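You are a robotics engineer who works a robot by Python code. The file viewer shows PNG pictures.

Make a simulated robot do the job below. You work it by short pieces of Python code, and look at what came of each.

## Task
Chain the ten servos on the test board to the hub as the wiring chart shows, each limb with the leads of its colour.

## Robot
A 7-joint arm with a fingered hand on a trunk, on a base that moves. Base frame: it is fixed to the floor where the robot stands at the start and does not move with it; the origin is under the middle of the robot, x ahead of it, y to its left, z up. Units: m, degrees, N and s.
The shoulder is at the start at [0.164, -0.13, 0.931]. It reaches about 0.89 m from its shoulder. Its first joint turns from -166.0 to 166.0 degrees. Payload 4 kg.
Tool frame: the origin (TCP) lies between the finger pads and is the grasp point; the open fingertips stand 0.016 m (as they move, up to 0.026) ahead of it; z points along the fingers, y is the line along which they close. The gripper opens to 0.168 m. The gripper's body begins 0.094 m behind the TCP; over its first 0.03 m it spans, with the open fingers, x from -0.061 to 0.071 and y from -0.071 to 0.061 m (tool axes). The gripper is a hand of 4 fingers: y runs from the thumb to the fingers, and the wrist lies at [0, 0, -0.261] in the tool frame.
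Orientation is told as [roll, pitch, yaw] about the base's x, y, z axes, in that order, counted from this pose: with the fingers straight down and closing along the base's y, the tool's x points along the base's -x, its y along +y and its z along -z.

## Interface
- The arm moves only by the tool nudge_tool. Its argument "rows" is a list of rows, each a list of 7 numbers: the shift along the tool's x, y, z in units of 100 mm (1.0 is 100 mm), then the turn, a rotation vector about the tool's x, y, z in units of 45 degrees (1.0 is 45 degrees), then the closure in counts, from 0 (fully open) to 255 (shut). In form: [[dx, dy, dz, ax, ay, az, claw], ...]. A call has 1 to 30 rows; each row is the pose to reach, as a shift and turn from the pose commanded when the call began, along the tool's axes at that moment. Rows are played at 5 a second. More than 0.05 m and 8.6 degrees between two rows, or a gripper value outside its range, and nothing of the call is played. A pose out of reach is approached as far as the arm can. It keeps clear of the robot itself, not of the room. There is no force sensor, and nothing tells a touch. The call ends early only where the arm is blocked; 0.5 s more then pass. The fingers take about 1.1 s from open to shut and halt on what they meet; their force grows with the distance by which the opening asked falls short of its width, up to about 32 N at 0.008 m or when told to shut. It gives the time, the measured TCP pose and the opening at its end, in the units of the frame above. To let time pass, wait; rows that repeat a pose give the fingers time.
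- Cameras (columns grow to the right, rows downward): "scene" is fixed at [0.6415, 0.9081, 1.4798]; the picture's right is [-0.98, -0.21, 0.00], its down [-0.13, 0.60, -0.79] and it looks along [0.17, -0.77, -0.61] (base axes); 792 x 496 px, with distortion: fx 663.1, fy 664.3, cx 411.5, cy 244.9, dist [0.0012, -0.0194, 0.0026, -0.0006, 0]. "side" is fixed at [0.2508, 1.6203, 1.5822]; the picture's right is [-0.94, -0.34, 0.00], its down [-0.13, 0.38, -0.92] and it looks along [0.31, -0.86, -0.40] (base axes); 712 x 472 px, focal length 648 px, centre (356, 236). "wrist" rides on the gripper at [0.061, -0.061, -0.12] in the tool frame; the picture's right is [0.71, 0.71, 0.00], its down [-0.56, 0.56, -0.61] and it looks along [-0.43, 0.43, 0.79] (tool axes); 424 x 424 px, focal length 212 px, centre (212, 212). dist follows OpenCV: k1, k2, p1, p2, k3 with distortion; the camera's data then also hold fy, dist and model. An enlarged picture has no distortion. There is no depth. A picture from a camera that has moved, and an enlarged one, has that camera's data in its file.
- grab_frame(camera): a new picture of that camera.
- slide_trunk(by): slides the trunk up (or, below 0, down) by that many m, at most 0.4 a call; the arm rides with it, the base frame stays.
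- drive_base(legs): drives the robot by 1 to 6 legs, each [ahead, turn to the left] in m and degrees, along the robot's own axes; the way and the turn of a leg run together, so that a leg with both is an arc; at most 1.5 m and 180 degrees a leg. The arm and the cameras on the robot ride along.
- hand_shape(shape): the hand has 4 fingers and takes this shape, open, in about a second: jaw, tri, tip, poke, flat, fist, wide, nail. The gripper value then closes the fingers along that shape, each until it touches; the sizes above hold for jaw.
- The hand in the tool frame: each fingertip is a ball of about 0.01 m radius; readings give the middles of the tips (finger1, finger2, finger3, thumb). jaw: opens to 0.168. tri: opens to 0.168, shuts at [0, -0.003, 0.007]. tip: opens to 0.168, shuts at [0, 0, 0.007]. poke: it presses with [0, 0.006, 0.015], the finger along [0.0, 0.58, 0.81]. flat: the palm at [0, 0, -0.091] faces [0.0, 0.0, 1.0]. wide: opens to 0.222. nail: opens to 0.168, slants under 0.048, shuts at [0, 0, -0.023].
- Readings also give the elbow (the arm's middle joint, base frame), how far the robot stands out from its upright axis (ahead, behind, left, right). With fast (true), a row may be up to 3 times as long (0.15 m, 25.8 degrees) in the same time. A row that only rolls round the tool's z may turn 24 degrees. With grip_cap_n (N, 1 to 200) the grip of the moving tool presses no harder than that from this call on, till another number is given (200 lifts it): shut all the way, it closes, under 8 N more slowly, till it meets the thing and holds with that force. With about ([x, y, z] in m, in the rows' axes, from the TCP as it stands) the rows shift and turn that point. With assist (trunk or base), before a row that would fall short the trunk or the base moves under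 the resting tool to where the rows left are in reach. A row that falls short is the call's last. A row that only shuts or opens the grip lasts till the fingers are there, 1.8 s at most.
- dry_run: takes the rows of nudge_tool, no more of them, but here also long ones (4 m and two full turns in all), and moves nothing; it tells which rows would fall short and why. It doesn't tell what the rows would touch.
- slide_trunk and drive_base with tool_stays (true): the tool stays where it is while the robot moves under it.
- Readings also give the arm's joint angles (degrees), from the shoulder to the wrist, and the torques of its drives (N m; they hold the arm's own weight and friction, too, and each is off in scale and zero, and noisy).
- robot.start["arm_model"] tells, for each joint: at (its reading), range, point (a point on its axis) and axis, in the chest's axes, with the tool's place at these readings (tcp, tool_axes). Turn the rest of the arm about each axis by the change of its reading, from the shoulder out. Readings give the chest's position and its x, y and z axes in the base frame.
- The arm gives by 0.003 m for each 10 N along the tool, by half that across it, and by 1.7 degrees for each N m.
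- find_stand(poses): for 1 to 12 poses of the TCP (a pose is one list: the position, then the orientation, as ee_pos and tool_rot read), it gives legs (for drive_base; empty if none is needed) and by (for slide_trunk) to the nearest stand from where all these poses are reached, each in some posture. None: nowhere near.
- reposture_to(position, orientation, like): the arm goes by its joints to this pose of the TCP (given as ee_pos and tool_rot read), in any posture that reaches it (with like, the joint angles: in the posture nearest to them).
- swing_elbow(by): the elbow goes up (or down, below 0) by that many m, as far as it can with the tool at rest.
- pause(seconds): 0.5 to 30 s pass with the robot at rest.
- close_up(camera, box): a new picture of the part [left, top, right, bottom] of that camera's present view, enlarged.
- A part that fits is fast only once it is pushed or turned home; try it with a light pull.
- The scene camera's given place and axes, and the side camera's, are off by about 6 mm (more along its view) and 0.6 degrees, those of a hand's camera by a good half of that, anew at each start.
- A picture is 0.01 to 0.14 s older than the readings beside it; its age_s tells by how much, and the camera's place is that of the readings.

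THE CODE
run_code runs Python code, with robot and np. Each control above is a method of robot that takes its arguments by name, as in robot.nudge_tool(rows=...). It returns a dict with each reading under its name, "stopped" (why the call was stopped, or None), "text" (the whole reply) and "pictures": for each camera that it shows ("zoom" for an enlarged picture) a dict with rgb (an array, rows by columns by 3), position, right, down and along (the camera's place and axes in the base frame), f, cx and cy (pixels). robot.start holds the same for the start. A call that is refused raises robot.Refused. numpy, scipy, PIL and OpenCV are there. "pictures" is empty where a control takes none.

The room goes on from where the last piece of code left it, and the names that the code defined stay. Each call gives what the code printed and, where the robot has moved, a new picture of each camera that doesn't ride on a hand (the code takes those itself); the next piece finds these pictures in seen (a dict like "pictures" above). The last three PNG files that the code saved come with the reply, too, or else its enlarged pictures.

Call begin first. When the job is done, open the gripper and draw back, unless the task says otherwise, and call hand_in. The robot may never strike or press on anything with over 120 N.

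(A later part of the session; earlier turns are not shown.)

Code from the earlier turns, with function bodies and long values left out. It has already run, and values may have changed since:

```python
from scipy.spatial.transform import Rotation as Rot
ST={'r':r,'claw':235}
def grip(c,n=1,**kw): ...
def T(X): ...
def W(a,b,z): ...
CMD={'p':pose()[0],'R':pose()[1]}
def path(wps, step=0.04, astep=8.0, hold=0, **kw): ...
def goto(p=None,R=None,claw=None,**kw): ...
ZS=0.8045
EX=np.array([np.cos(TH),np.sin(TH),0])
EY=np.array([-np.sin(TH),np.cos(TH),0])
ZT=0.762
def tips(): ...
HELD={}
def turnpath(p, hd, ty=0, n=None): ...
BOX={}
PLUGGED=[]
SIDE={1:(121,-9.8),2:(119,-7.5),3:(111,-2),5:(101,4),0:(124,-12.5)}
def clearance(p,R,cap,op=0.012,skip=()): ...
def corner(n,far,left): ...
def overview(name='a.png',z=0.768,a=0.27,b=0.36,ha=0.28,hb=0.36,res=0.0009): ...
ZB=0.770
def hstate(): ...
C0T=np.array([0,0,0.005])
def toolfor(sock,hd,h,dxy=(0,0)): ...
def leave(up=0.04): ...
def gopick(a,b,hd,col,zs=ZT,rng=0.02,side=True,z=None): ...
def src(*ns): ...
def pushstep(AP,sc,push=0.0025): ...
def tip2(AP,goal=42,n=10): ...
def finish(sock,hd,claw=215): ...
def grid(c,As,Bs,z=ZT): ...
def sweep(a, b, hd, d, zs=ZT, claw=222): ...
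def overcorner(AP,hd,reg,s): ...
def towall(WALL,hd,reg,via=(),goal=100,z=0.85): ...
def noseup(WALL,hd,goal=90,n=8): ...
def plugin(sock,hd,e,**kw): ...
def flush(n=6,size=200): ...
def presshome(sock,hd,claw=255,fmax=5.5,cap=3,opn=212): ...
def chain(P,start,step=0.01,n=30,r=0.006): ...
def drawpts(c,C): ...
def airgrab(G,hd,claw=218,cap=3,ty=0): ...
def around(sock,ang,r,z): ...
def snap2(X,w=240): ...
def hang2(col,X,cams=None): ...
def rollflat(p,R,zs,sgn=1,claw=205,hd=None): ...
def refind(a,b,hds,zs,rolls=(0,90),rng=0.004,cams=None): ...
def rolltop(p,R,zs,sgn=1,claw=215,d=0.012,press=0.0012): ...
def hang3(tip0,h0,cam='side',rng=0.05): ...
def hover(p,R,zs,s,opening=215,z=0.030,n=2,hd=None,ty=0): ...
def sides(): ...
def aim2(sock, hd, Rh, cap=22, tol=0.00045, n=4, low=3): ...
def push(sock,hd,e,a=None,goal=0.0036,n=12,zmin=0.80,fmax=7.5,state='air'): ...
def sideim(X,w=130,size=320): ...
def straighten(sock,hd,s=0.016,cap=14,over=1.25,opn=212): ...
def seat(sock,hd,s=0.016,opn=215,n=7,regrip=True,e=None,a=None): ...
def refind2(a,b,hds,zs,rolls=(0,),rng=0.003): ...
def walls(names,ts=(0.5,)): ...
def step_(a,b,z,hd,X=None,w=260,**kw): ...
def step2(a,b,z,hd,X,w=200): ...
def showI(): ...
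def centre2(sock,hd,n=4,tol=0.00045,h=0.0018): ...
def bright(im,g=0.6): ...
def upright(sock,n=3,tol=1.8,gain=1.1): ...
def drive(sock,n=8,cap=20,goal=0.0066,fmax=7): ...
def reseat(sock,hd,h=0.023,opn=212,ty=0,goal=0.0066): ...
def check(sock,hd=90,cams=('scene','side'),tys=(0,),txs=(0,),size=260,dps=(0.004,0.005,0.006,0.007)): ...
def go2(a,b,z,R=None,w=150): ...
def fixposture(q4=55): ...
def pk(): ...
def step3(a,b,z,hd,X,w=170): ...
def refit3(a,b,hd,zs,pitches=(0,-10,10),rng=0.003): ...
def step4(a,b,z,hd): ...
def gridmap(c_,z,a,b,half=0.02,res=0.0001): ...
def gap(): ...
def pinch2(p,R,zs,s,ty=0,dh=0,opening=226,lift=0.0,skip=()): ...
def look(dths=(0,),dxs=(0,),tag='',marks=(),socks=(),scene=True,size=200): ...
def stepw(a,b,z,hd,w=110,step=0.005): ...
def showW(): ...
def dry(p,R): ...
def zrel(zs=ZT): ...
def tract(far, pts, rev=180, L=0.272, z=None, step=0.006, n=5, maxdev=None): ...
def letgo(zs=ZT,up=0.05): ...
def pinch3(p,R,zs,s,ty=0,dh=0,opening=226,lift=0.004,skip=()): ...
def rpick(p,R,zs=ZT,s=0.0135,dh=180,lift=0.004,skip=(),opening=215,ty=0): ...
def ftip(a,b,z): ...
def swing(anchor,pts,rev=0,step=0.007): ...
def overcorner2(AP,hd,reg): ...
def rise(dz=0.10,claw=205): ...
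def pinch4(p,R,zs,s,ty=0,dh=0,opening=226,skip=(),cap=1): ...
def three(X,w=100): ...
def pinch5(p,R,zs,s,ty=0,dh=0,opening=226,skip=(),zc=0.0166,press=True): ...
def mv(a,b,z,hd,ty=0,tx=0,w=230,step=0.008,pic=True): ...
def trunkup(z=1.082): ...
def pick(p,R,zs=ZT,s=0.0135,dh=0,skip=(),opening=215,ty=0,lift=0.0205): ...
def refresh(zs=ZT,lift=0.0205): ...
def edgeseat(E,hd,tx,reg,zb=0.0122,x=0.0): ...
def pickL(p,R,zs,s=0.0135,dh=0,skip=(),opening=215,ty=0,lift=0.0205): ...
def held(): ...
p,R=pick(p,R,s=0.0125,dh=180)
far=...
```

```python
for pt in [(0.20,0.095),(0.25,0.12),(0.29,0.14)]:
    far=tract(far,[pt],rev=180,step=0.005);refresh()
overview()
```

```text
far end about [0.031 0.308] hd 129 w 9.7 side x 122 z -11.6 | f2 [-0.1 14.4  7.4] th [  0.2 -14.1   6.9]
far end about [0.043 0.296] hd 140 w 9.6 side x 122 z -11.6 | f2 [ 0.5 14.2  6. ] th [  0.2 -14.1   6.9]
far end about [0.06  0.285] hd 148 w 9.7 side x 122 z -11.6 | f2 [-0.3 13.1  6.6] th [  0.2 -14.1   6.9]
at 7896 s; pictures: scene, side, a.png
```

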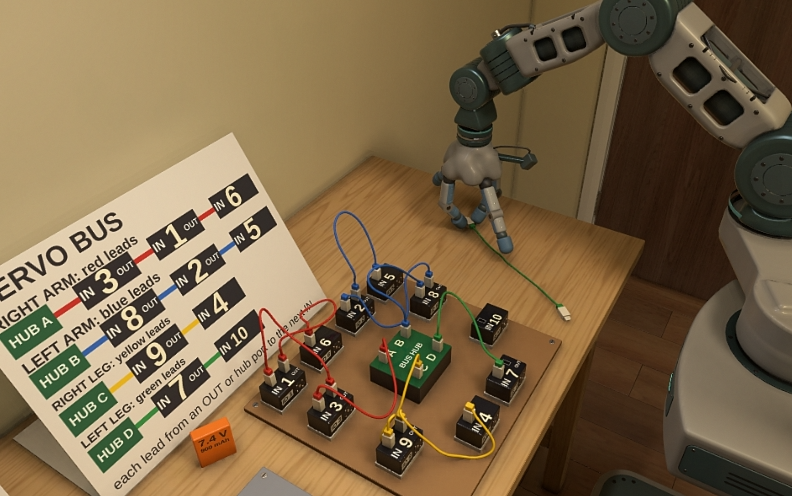

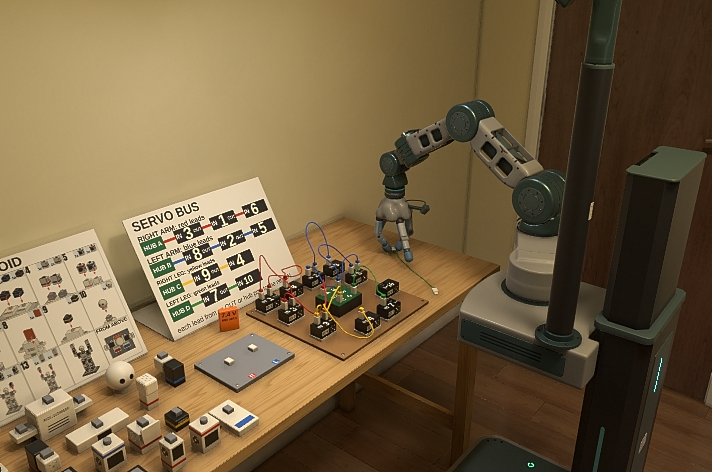

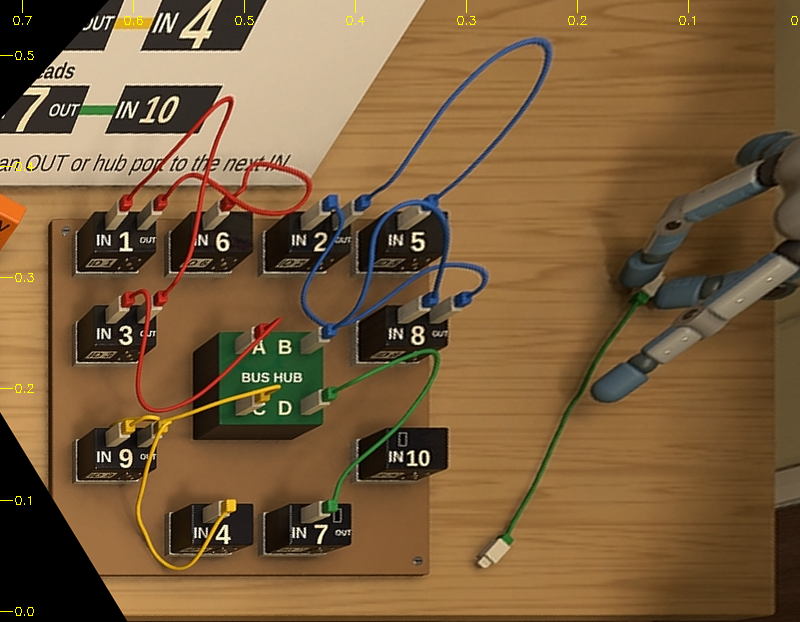

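```python
letgo()
goto(np.r_[CMD['p'][:2],0.90],step=0.02)
p,R=gopick(0.056,0.274,140,'green',ZT,side=True)
print(T(p),np.degrees(np.arctan2(R[:,2]@EY,R[:,2]@EX)))
```

```text
guess 1.55 0.0528 0.2732 138
centre [0.0532 0.2736 0.7637] heading 136.6 down 0.6 widthaxis az 46.5 el -1.2 [124, 152]
[0.0461 0.2803 0.7636] 136.5548713810021
at 7905 s; pictures: scene, side, b.png
```

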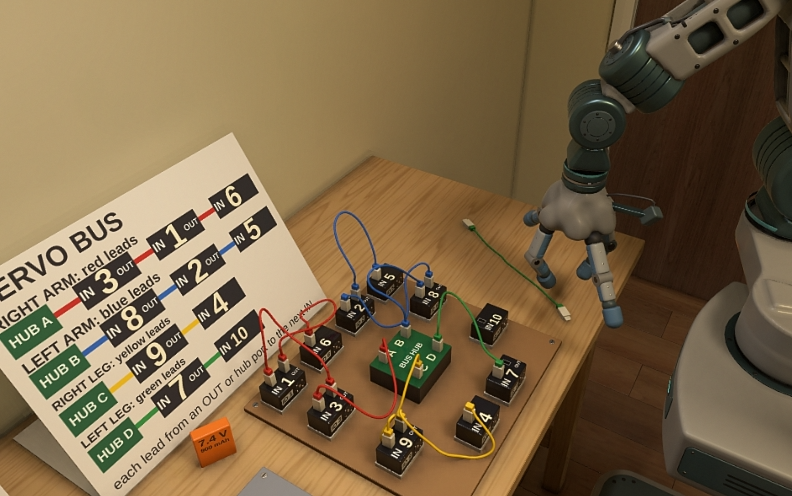

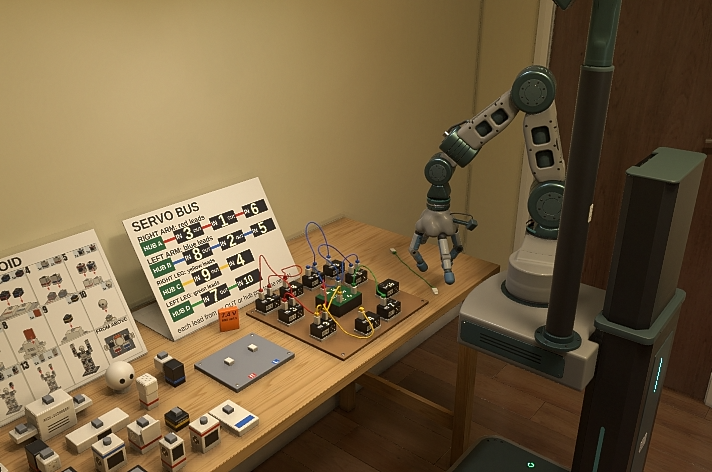

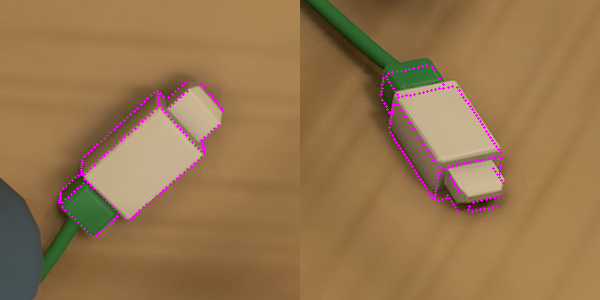

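```python
p,R=pick(p,R,s=0.0140)
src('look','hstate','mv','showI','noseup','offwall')
```

```text
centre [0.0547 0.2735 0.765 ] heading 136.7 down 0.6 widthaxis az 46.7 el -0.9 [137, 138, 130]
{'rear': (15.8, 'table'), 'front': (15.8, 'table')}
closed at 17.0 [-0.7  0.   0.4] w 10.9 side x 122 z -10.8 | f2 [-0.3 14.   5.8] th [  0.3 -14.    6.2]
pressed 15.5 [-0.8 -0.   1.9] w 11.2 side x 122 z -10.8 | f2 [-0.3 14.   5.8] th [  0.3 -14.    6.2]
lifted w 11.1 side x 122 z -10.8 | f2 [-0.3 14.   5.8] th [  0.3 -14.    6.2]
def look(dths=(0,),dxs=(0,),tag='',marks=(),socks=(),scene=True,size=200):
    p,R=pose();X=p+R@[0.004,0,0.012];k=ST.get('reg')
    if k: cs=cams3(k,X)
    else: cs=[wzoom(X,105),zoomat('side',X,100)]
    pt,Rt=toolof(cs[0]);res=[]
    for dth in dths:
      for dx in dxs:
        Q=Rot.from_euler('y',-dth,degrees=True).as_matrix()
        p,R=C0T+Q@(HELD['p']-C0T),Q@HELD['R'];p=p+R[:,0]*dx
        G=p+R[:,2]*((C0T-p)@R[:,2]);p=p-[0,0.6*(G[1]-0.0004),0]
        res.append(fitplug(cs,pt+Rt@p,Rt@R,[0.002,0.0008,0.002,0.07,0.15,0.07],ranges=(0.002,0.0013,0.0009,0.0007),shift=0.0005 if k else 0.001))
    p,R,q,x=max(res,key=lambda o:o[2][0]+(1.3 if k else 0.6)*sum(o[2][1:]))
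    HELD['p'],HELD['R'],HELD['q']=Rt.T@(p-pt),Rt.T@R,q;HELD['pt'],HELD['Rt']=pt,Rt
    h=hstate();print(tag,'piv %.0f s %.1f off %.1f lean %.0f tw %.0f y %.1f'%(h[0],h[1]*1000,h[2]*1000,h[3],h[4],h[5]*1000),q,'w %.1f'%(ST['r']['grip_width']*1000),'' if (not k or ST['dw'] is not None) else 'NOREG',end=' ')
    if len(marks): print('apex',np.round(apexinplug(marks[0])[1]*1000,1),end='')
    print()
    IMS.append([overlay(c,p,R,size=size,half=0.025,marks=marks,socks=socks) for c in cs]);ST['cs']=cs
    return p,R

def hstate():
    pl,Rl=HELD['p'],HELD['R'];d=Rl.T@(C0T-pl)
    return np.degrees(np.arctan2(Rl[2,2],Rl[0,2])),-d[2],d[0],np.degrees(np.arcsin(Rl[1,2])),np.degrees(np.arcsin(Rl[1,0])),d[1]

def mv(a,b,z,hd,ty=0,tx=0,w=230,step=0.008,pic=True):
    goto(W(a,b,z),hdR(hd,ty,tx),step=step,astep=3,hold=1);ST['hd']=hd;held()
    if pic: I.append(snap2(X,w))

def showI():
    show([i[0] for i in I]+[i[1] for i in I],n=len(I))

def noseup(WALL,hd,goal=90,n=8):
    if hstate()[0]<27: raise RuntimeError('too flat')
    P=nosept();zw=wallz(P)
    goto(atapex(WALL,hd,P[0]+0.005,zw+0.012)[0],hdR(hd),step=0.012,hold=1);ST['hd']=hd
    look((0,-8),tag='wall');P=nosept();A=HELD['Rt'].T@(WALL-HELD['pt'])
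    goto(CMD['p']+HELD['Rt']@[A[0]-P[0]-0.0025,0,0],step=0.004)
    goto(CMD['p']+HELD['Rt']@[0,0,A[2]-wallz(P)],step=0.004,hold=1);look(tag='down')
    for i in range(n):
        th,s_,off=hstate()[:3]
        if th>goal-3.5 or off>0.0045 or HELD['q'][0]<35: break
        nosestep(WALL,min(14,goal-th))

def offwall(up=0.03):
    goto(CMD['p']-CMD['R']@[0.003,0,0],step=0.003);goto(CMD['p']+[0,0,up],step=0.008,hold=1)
at 7916 s; pictures: scene, side, b.png
```

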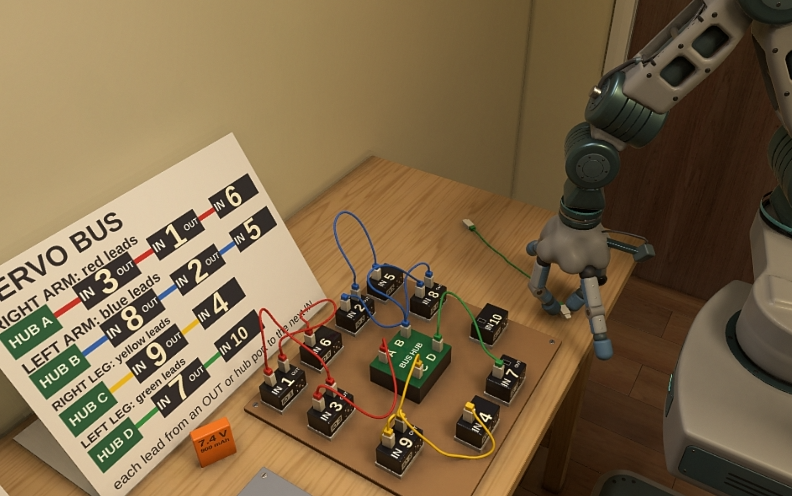

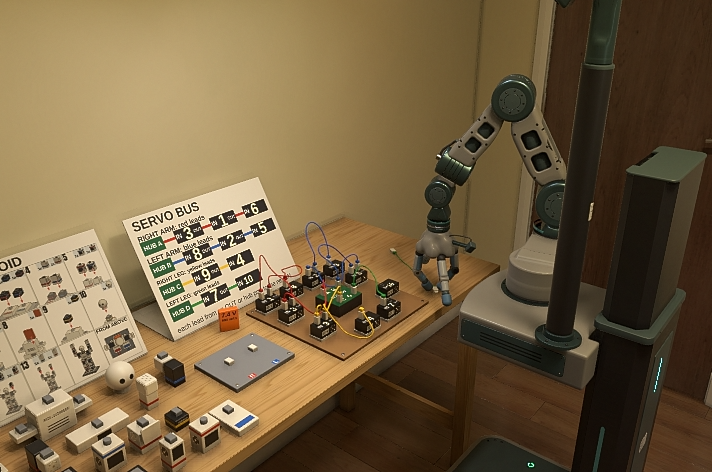

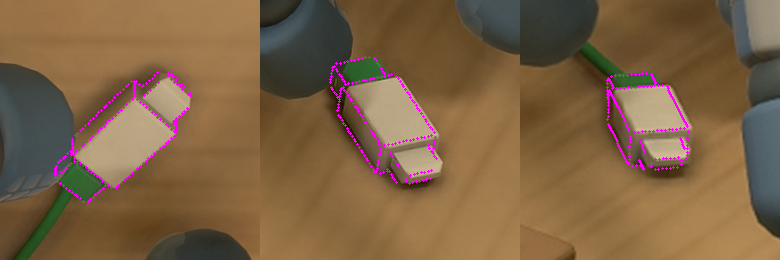

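```python
I=[];X=W(0.066,0.34,0.78)
mv(0.060,0.305,ZT+0.0205,138,step=0.005);refresh()
mv(0.062,0.312,ZB+0.0215,138,step=0.004,pic=False)
mv(0.065,0.352,ZB+0.0215,138,step=0.005);refresh(ZB)
mv(0.066,0.376,ZB+0.0205,138,step=0.005);refresh(ZB)
print(tips());showI()
overview()
```

```text
w 10.6 side x 122 z -10.8 | f2 [-0.3 14.8  7.8] th [  0.3 -14.    6.2]
at 7931 s; pictures: scene, side, a.png
```

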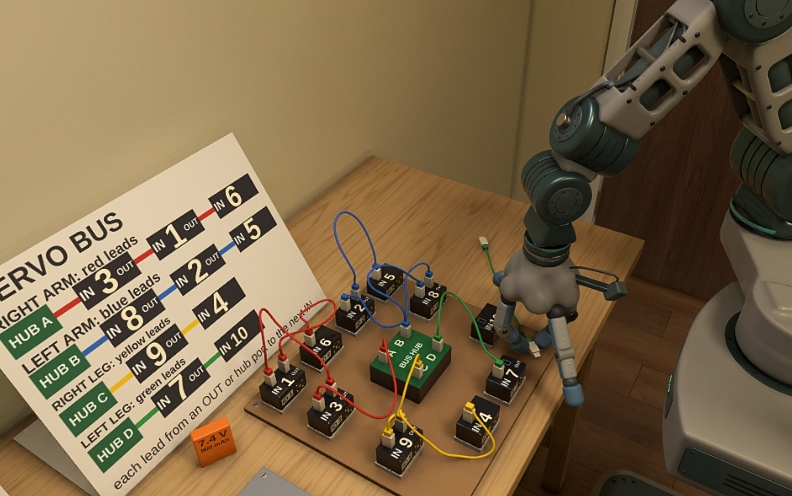

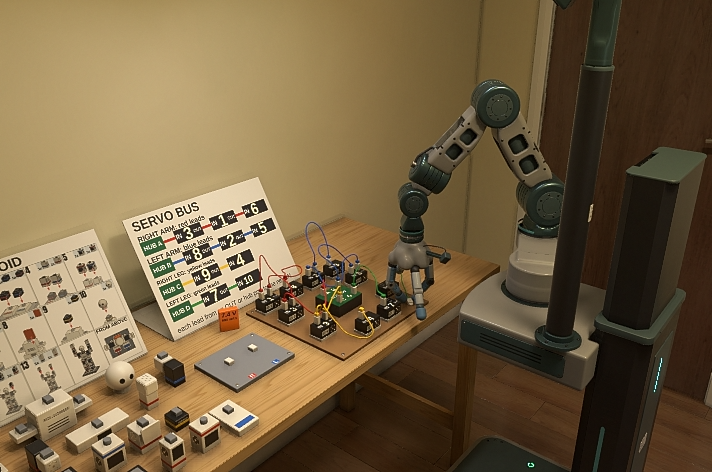

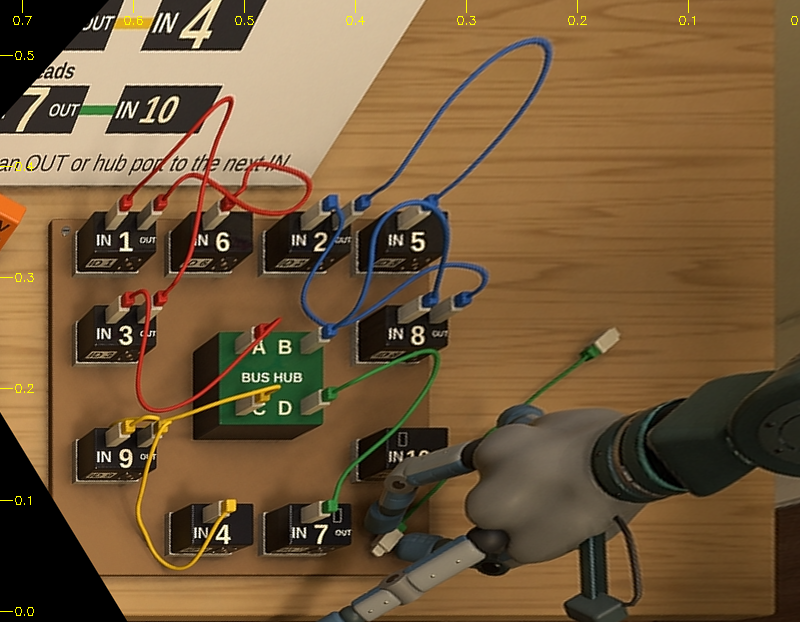

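```python
I=[];X=W(0.09,0.385,0.81)
look(tag='board')
mv(0.074,0.370,0.815,138,step=0.005)
mv(0.085,0.378,0.836,138,step=0.005)
AP=corner('s10',0,1);overcorner2(AP,138,'10i');flush(2)
```

```text
board piv -1 s 15.3 off 6.7 lean -1 tw -2 y 1.1 [78, 91, 105] w 10.6  
over piv -2 s 15.3 off 7.2 lean -1 tw -0 y 0.7 [81, 109, 102] w 10.6  apex [-12.1  -0.  -17.5]
at 7937 s; pictures: scene, side, a.png
```

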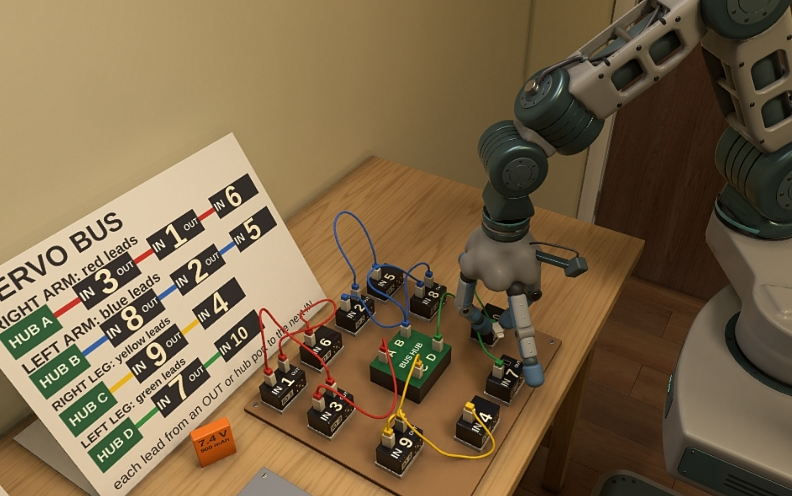

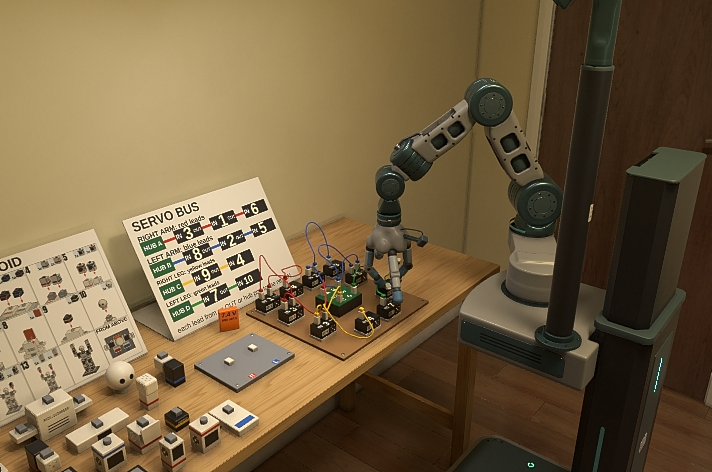

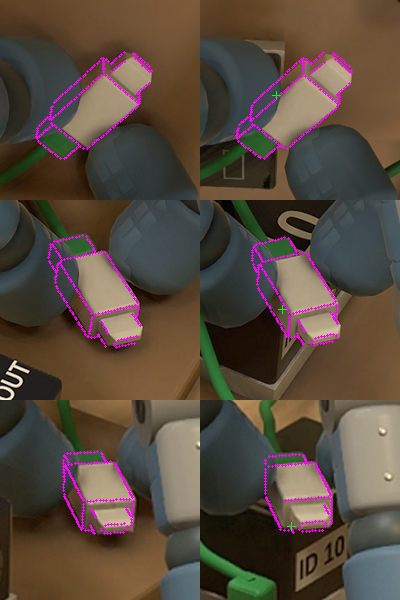

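```python
try:
    tip2(AP)
except RuntimeError as ex: print(ex)
flush(6)
```

```text
push 18 piv 11 s 15.7 off 6.6 lean -0 tw -5 y 0.8 [92, 90, 114] w 10.8  apex [ -4.    0.2 -18.3]
push 18 piv 22 s 16.2 off 3.9 lean 1 tw -11 y 1.2 [73, 115, 118] w 10.8  apex [ -3.6  -0.4 -17.9]
push 18 piv 27 s 16.4 off 2.8 lean 1 tw -6 y 0.7 [113, 113, 120] w 10.4  apex [ -3.8  -0.6 -18. ]
push 26 piv 42 s 16.5 off 3.0 lean 3 tw -5 y 0.6 [103, 94, 105] w 10.2  apex [ -3.5   0.4 -25.3]
push 26 piv 59 s 16.3 off 1.5 lean 3 tw -4 y 0.5 [82, 97, 60] w 9.8  apex [ -3.6  -0.5 -24.7]
at 7945 s; pictures: scene, side, a.png
```

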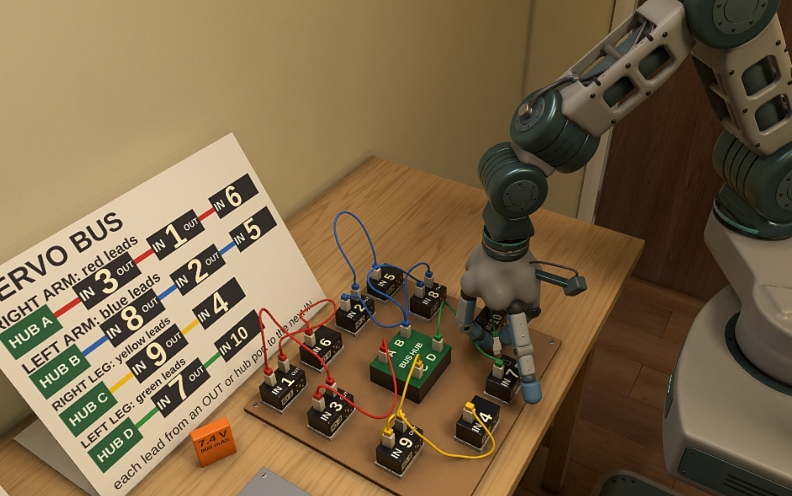

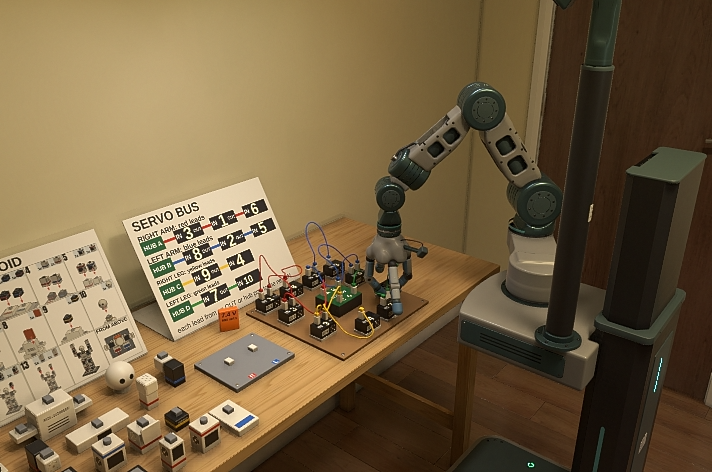

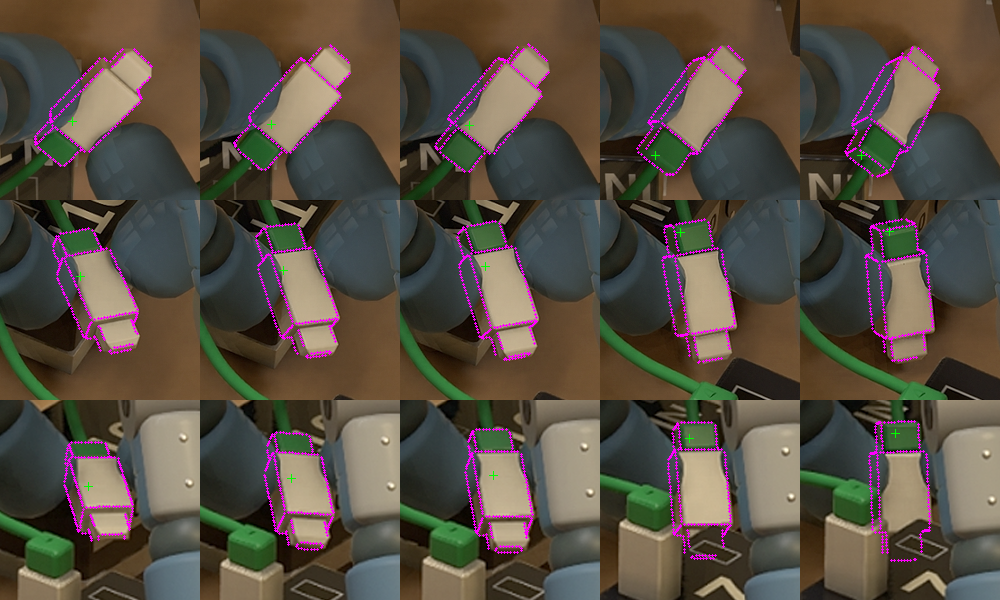

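```python
try:
    pushstep(AP,0.0235,0.0018)
except RuntimeError as ex: print(ex)
leave(0.035);look((0,-8,-16),tag='left',marks=[AP])
flush(2)
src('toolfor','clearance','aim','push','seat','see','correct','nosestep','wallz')
```

```text
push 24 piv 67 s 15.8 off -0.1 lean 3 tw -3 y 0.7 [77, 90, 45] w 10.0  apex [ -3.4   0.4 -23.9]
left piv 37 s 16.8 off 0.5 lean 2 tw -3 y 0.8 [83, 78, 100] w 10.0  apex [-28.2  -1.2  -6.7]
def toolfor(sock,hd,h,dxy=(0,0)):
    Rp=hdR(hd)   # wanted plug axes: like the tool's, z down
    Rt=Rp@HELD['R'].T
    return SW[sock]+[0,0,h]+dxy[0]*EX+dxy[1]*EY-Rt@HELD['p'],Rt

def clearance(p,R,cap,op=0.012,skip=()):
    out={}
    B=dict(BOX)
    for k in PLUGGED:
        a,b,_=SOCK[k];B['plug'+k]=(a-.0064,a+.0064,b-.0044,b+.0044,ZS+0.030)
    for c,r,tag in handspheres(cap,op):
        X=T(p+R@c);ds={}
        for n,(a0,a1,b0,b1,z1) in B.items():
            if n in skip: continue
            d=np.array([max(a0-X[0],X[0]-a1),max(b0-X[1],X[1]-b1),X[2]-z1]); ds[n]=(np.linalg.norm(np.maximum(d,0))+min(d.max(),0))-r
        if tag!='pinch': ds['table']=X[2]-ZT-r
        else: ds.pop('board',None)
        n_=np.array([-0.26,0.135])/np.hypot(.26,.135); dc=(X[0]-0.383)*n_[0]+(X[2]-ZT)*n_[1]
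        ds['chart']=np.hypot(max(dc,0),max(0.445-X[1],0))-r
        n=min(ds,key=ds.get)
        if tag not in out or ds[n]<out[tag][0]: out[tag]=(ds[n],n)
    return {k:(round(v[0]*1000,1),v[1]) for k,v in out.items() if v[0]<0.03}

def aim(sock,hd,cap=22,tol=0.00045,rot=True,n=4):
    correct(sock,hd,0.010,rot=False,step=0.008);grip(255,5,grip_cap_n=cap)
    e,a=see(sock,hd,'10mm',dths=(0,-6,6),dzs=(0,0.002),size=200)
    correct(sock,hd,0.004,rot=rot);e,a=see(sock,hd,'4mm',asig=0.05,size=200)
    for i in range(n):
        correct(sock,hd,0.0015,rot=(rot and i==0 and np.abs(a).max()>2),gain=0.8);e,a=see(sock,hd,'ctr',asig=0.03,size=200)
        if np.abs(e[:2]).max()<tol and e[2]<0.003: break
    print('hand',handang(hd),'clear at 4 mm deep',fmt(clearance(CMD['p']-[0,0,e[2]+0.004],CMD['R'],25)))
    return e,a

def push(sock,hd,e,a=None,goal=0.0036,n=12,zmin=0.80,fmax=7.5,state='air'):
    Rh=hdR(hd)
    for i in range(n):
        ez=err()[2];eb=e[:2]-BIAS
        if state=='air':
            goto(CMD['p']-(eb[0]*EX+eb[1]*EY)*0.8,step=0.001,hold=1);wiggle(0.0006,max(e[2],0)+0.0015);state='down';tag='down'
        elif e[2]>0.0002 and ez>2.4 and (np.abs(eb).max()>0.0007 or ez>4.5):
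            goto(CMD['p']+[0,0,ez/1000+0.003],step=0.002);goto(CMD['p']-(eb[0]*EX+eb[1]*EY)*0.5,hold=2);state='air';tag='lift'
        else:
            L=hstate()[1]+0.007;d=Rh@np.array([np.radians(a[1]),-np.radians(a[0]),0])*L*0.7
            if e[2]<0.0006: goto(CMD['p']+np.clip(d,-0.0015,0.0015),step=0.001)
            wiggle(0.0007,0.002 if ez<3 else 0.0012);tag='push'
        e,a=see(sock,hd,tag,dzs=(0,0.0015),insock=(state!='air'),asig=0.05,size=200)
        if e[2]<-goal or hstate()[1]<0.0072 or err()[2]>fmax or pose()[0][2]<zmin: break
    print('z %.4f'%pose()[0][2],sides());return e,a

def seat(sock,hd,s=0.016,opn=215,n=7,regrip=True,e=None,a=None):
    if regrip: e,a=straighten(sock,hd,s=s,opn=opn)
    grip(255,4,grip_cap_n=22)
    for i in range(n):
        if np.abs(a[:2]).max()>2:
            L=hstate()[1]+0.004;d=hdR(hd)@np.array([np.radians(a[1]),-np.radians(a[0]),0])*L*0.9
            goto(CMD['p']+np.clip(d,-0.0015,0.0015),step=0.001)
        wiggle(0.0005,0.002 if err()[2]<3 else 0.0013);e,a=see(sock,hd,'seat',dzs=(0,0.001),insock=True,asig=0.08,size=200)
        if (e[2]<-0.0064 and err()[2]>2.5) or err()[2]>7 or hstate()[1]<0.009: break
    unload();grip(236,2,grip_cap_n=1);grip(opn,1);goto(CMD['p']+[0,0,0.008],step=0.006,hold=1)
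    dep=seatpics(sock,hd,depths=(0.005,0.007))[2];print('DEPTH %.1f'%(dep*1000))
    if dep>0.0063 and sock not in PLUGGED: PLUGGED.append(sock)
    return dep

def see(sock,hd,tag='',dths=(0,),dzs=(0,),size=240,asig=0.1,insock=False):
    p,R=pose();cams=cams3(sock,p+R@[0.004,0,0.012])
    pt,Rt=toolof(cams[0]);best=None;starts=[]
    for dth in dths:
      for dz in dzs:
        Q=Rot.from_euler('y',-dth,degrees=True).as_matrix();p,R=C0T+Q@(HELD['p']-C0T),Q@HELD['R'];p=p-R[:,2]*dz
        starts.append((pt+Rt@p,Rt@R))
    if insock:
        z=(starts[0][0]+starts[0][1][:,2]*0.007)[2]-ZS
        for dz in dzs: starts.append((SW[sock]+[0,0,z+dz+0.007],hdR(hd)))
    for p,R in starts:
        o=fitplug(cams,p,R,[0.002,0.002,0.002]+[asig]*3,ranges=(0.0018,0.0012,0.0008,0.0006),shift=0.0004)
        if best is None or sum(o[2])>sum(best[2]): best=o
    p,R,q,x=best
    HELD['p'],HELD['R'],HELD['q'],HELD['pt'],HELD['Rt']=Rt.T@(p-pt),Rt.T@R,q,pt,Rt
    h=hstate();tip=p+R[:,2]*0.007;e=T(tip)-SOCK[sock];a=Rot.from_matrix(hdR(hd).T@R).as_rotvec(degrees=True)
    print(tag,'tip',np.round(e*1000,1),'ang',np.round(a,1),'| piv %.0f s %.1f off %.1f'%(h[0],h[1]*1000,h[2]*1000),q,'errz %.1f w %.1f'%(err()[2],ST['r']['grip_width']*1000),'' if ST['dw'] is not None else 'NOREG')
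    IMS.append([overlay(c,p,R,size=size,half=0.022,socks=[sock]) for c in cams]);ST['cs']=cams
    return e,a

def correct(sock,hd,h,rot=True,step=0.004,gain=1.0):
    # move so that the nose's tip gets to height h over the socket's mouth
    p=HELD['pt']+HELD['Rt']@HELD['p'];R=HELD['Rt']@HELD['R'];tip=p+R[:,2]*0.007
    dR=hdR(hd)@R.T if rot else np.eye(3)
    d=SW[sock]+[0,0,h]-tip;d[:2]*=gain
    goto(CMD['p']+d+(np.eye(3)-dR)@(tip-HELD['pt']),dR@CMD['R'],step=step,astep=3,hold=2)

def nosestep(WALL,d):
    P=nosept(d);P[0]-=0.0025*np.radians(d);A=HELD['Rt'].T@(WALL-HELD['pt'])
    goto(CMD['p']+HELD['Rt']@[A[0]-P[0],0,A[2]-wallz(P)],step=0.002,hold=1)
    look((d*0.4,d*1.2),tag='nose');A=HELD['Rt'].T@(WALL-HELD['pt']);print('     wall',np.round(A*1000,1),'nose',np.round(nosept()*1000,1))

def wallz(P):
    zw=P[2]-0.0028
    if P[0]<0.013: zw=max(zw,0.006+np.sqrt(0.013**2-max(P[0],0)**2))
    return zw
at 7948 s; pictures: scene, side, a.png
```

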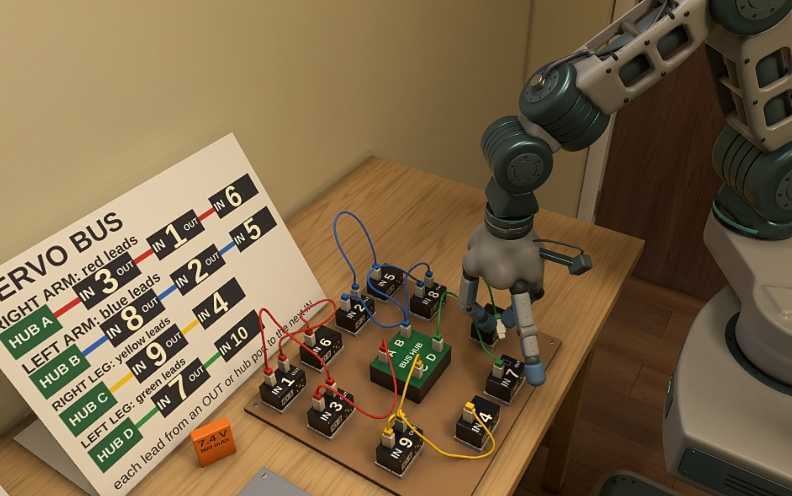

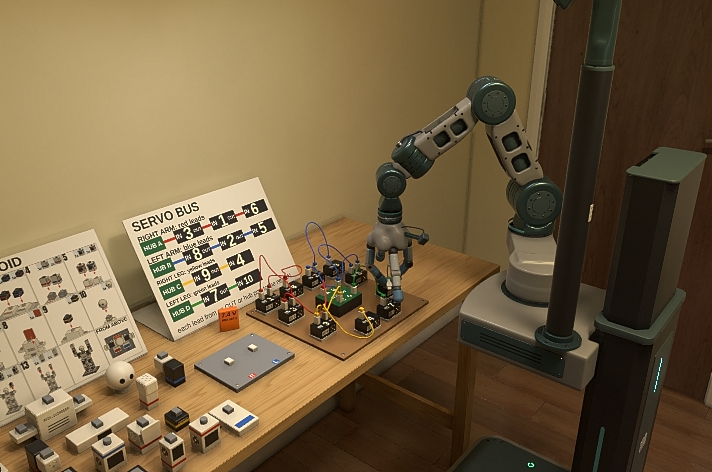

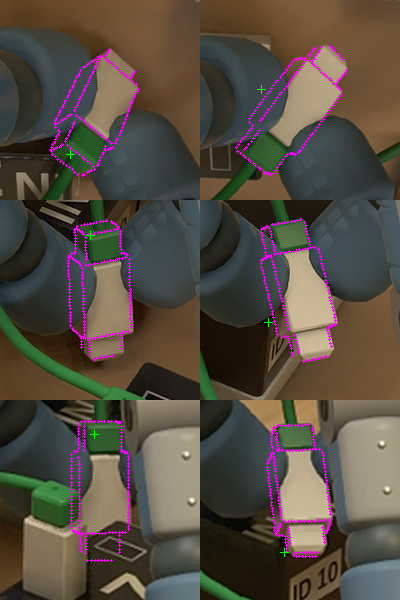

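```python
WALL=W(0.134,BOX['s10'][2],ZS)
try:
    towall(WALL,90,'10i',via=[(W(0.11,0.38,0.858),120)],goal=90,z=0.858)
except RuntimeError as ex: print(ex)
flush(7,size=160)
```

```text
carried piv 36 s 16.9 off 1.5 lean 2 tw -4 y 0.5 [77, 83, 98] w 10.0  
wall piv 34 s 17.0 off 1.9 lean 2 tw -4 y 0.4 [88, 74, 93] w 10.0  
down piv 33 s 16.7 off 0.6 lean 1 tw -4 y 0.8 [76, 80, 75] w 10.0  
nose piv 48 s 16.7 off 1.5 lean 2 tw -4 y 0.6 [86, 59, 61] w 10.0  
     wall [16.4  0.4 19.1] nose [15.6  0.1 21.2]
nose piv 67 s 16.1 off 1.3 lean 2 tw -3 y 0.8 [60, 80, 64] w 10.0  
     wall [10.2  0.6 21. ] nose [ 9.6  0.  24.8]
nose piv 81 s 16.3 off 1.9 lean 0 tw -2 y 0.7 [50, 76, 68] w 10.0  
     wall [ 4.4  0.4 24.8] nose [ 3.8 -0.6 26.8]
nose piv 91 s 15.7 off 2.0 lean -1 tw -0 y 0.8 [46, 73, 59] w 10.0  
     wall [ 0.1 -0.2 23.2] nose [ 0.1 -1.3 26.5]
after piv 78 s 16.2 off 1.8 lean -1 tw -1 y 0.7 [60, 85, 77] w 10.0
at 7963 s; pictures: scene, side, a.png
```

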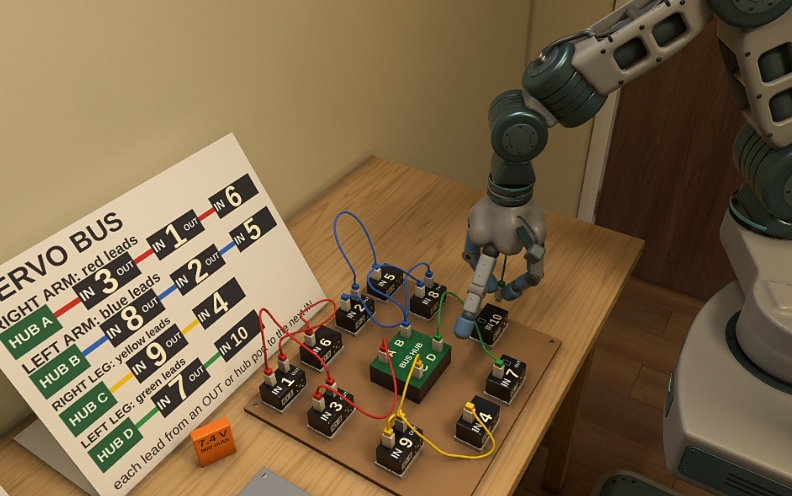

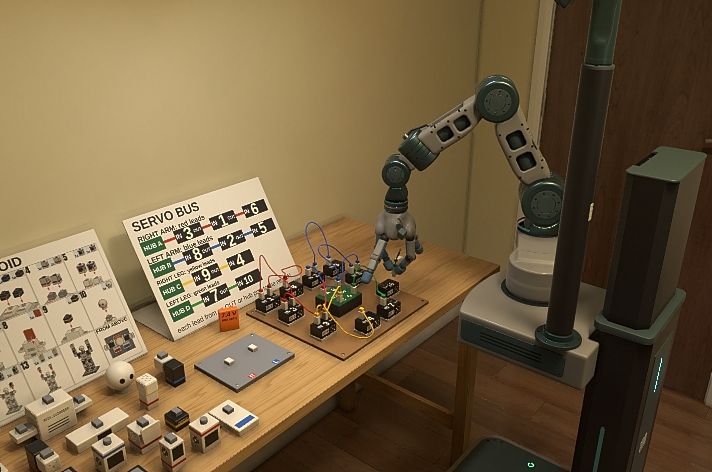

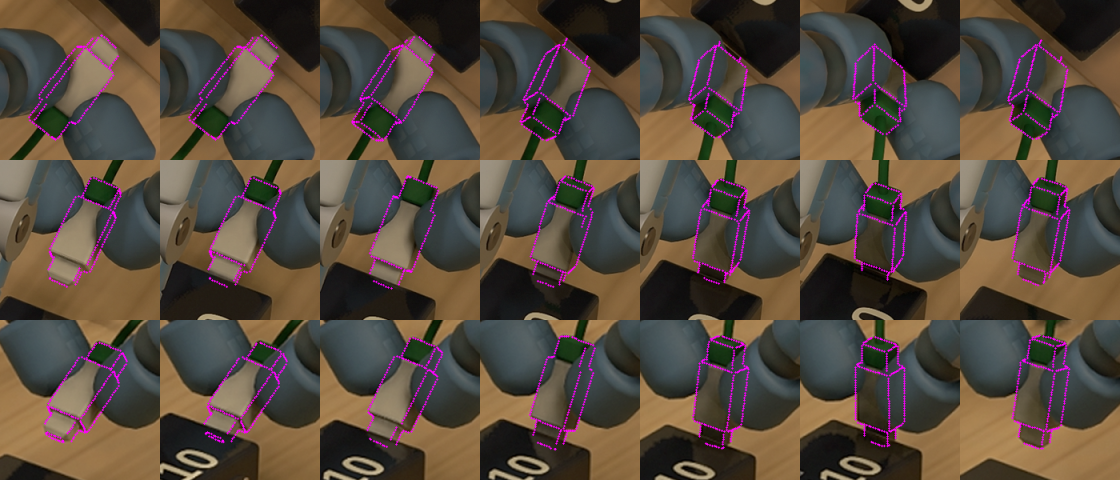

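```python
H0=dict(HELD);th0=hstate()[0]
print(PLUGGED)
for piv in (80,90,95,100,105,110):
    Q=Rot.from_euler('y',-(piv-th0),degrees=True).as_matrix()
    HELD['p'],HELD['R']=C0T+Q@(H0['p']-C0T),Q@H0['R']
    pt,Rt=toolfor('7o',90,0.0)
    print(piv,round(hstate()[0]),np.round(T(pt),3),clearance(pt,Rt,25),clearance(pt,Rt,3))
HELD.update(H0)
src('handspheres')
overview()
```

```text
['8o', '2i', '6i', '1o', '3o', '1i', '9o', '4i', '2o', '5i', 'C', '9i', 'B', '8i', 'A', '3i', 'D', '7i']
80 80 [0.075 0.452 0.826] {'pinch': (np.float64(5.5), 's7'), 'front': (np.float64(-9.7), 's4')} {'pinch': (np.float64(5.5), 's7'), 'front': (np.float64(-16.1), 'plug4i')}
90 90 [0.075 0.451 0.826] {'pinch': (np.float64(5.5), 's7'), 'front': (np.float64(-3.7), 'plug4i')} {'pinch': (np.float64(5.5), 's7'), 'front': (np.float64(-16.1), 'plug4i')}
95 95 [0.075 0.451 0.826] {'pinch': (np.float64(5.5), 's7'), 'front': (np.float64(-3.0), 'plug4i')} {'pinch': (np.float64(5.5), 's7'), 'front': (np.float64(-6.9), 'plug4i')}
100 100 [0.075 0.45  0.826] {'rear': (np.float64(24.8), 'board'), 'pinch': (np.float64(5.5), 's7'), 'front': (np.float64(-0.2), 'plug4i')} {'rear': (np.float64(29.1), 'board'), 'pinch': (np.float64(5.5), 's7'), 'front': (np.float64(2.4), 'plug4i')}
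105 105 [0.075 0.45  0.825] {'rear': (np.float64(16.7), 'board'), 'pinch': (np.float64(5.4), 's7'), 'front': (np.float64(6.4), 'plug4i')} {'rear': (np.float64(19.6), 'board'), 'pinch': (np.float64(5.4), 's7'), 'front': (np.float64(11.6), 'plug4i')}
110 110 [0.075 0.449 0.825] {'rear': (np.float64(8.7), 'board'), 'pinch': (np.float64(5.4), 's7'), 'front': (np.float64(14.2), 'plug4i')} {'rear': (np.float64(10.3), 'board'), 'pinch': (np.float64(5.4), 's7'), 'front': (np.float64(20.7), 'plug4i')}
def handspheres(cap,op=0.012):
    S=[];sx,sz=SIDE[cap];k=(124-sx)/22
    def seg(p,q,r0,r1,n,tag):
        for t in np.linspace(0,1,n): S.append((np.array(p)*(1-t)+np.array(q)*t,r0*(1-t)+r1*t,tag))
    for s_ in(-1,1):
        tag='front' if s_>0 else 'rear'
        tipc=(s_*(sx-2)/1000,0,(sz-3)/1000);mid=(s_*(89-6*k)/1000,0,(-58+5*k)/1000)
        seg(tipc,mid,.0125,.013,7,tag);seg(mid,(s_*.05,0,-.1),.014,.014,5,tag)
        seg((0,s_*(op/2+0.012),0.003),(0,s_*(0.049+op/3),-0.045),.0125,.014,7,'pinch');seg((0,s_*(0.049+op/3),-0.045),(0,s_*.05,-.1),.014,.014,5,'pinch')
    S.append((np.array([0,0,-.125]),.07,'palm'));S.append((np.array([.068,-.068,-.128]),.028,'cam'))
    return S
at 7963 s; pictures: a.png
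```

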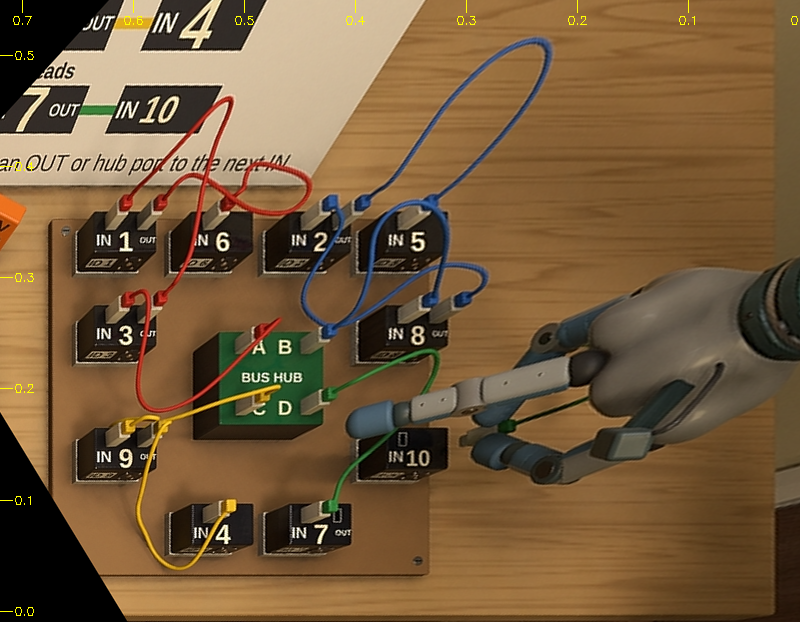

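```python
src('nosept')
try:
    noseup(WALL,90,goal=116,n=5)
except RuntimeError as ex: print(ex)
flush(7,size=160)
```

```text
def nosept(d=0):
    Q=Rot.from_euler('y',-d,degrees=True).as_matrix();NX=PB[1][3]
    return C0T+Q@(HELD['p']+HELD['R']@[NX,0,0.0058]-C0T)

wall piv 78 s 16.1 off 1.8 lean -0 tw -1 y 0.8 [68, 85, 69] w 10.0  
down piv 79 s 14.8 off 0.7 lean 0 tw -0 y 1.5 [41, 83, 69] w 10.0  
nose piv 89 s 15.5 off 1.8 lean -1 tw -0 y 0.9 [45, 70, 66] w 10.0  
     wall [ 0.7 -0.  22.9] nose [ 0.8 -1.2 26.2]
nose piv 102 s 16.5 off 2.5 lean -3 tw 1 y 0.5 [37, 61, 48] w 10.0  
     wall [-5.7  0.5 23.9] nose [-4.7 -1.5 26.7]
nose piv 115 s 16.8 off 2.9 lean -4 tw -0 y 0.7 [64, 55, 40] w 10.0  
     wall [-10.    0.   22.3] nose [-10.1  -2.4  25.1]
at 7968 s; pictures: scene, side, a.png
```

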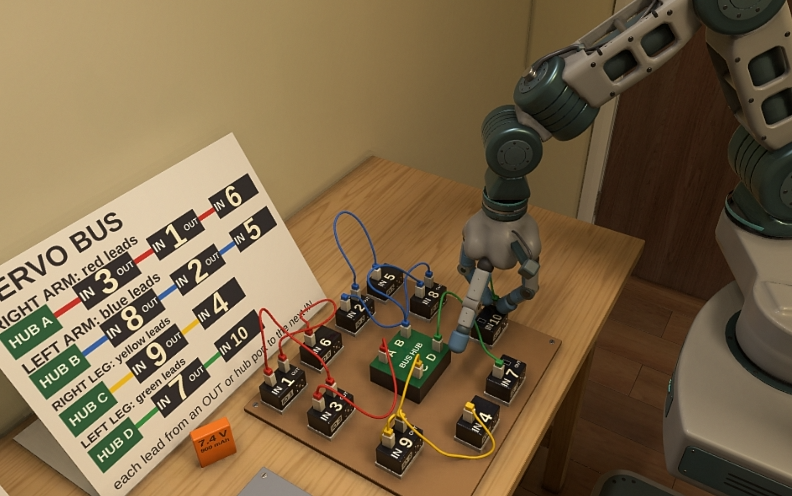

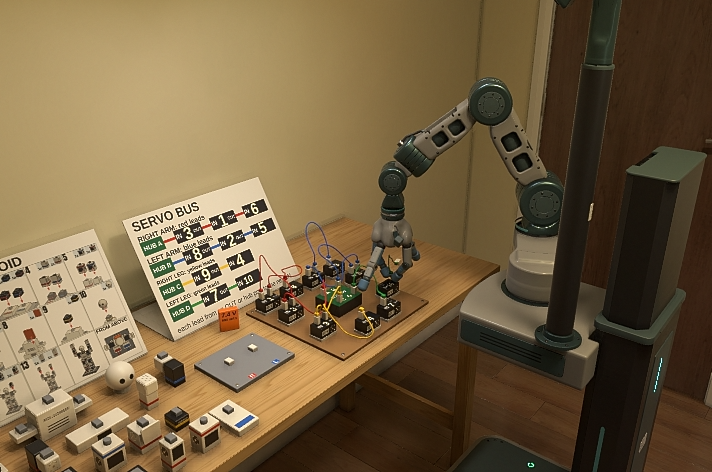

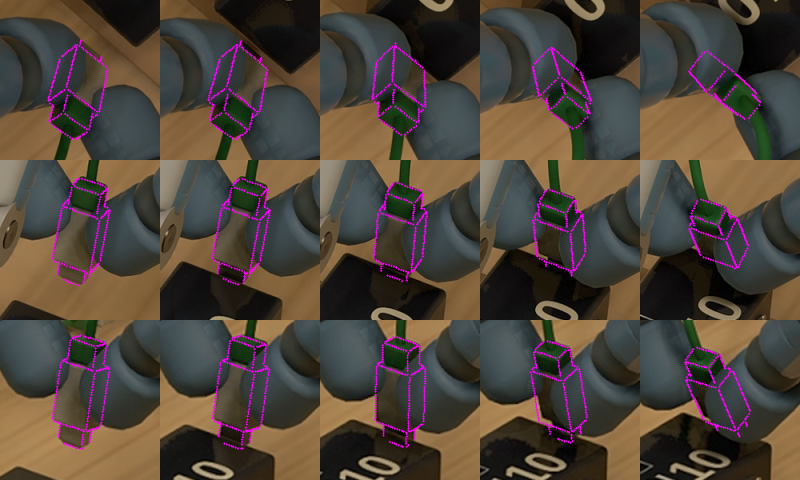

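```python
print(SIDE)
grip(255,3,grip_cap_n=5);ST['cap']=5;print(tips())
goto(CMD['p']-CMD['R']@[0.006,0,0],step=0.002,hold=1);look((0,-8,-16),tag='off')
goto(CMD['p']+[0,0,0.014],step=0.006,hold=1);look((0,-8),tag='up');print(tips())
flush(2,size=260)
```

```text
{1: (121, -9.8), 2: (119, -7.5), 3: (111, -2), 5: (101, 4), 0: (124, -12.5), 25: (97, 4.8)}
w 10.1 side x 110 z -2.3 | f2 [ 0.6 10.8  4.6] th [  0.  -11.7   4.8]
off piv 114 s 16.0 off 3.5 lean -4 tw 1 y 0.7 [44, 47, 50] w 9.3  
up piv 113 s 15.5 off 3.5 lean -4 tw 2 y 0.8 [39, 46, 52] w 9.3  
w 9.3 side x 102 z 2.4 | f2 [-0.7  9.8  5. ] th [ -0.2 -11.8   5.7]
at 7971 s; pictures: scene, side, a.png
```

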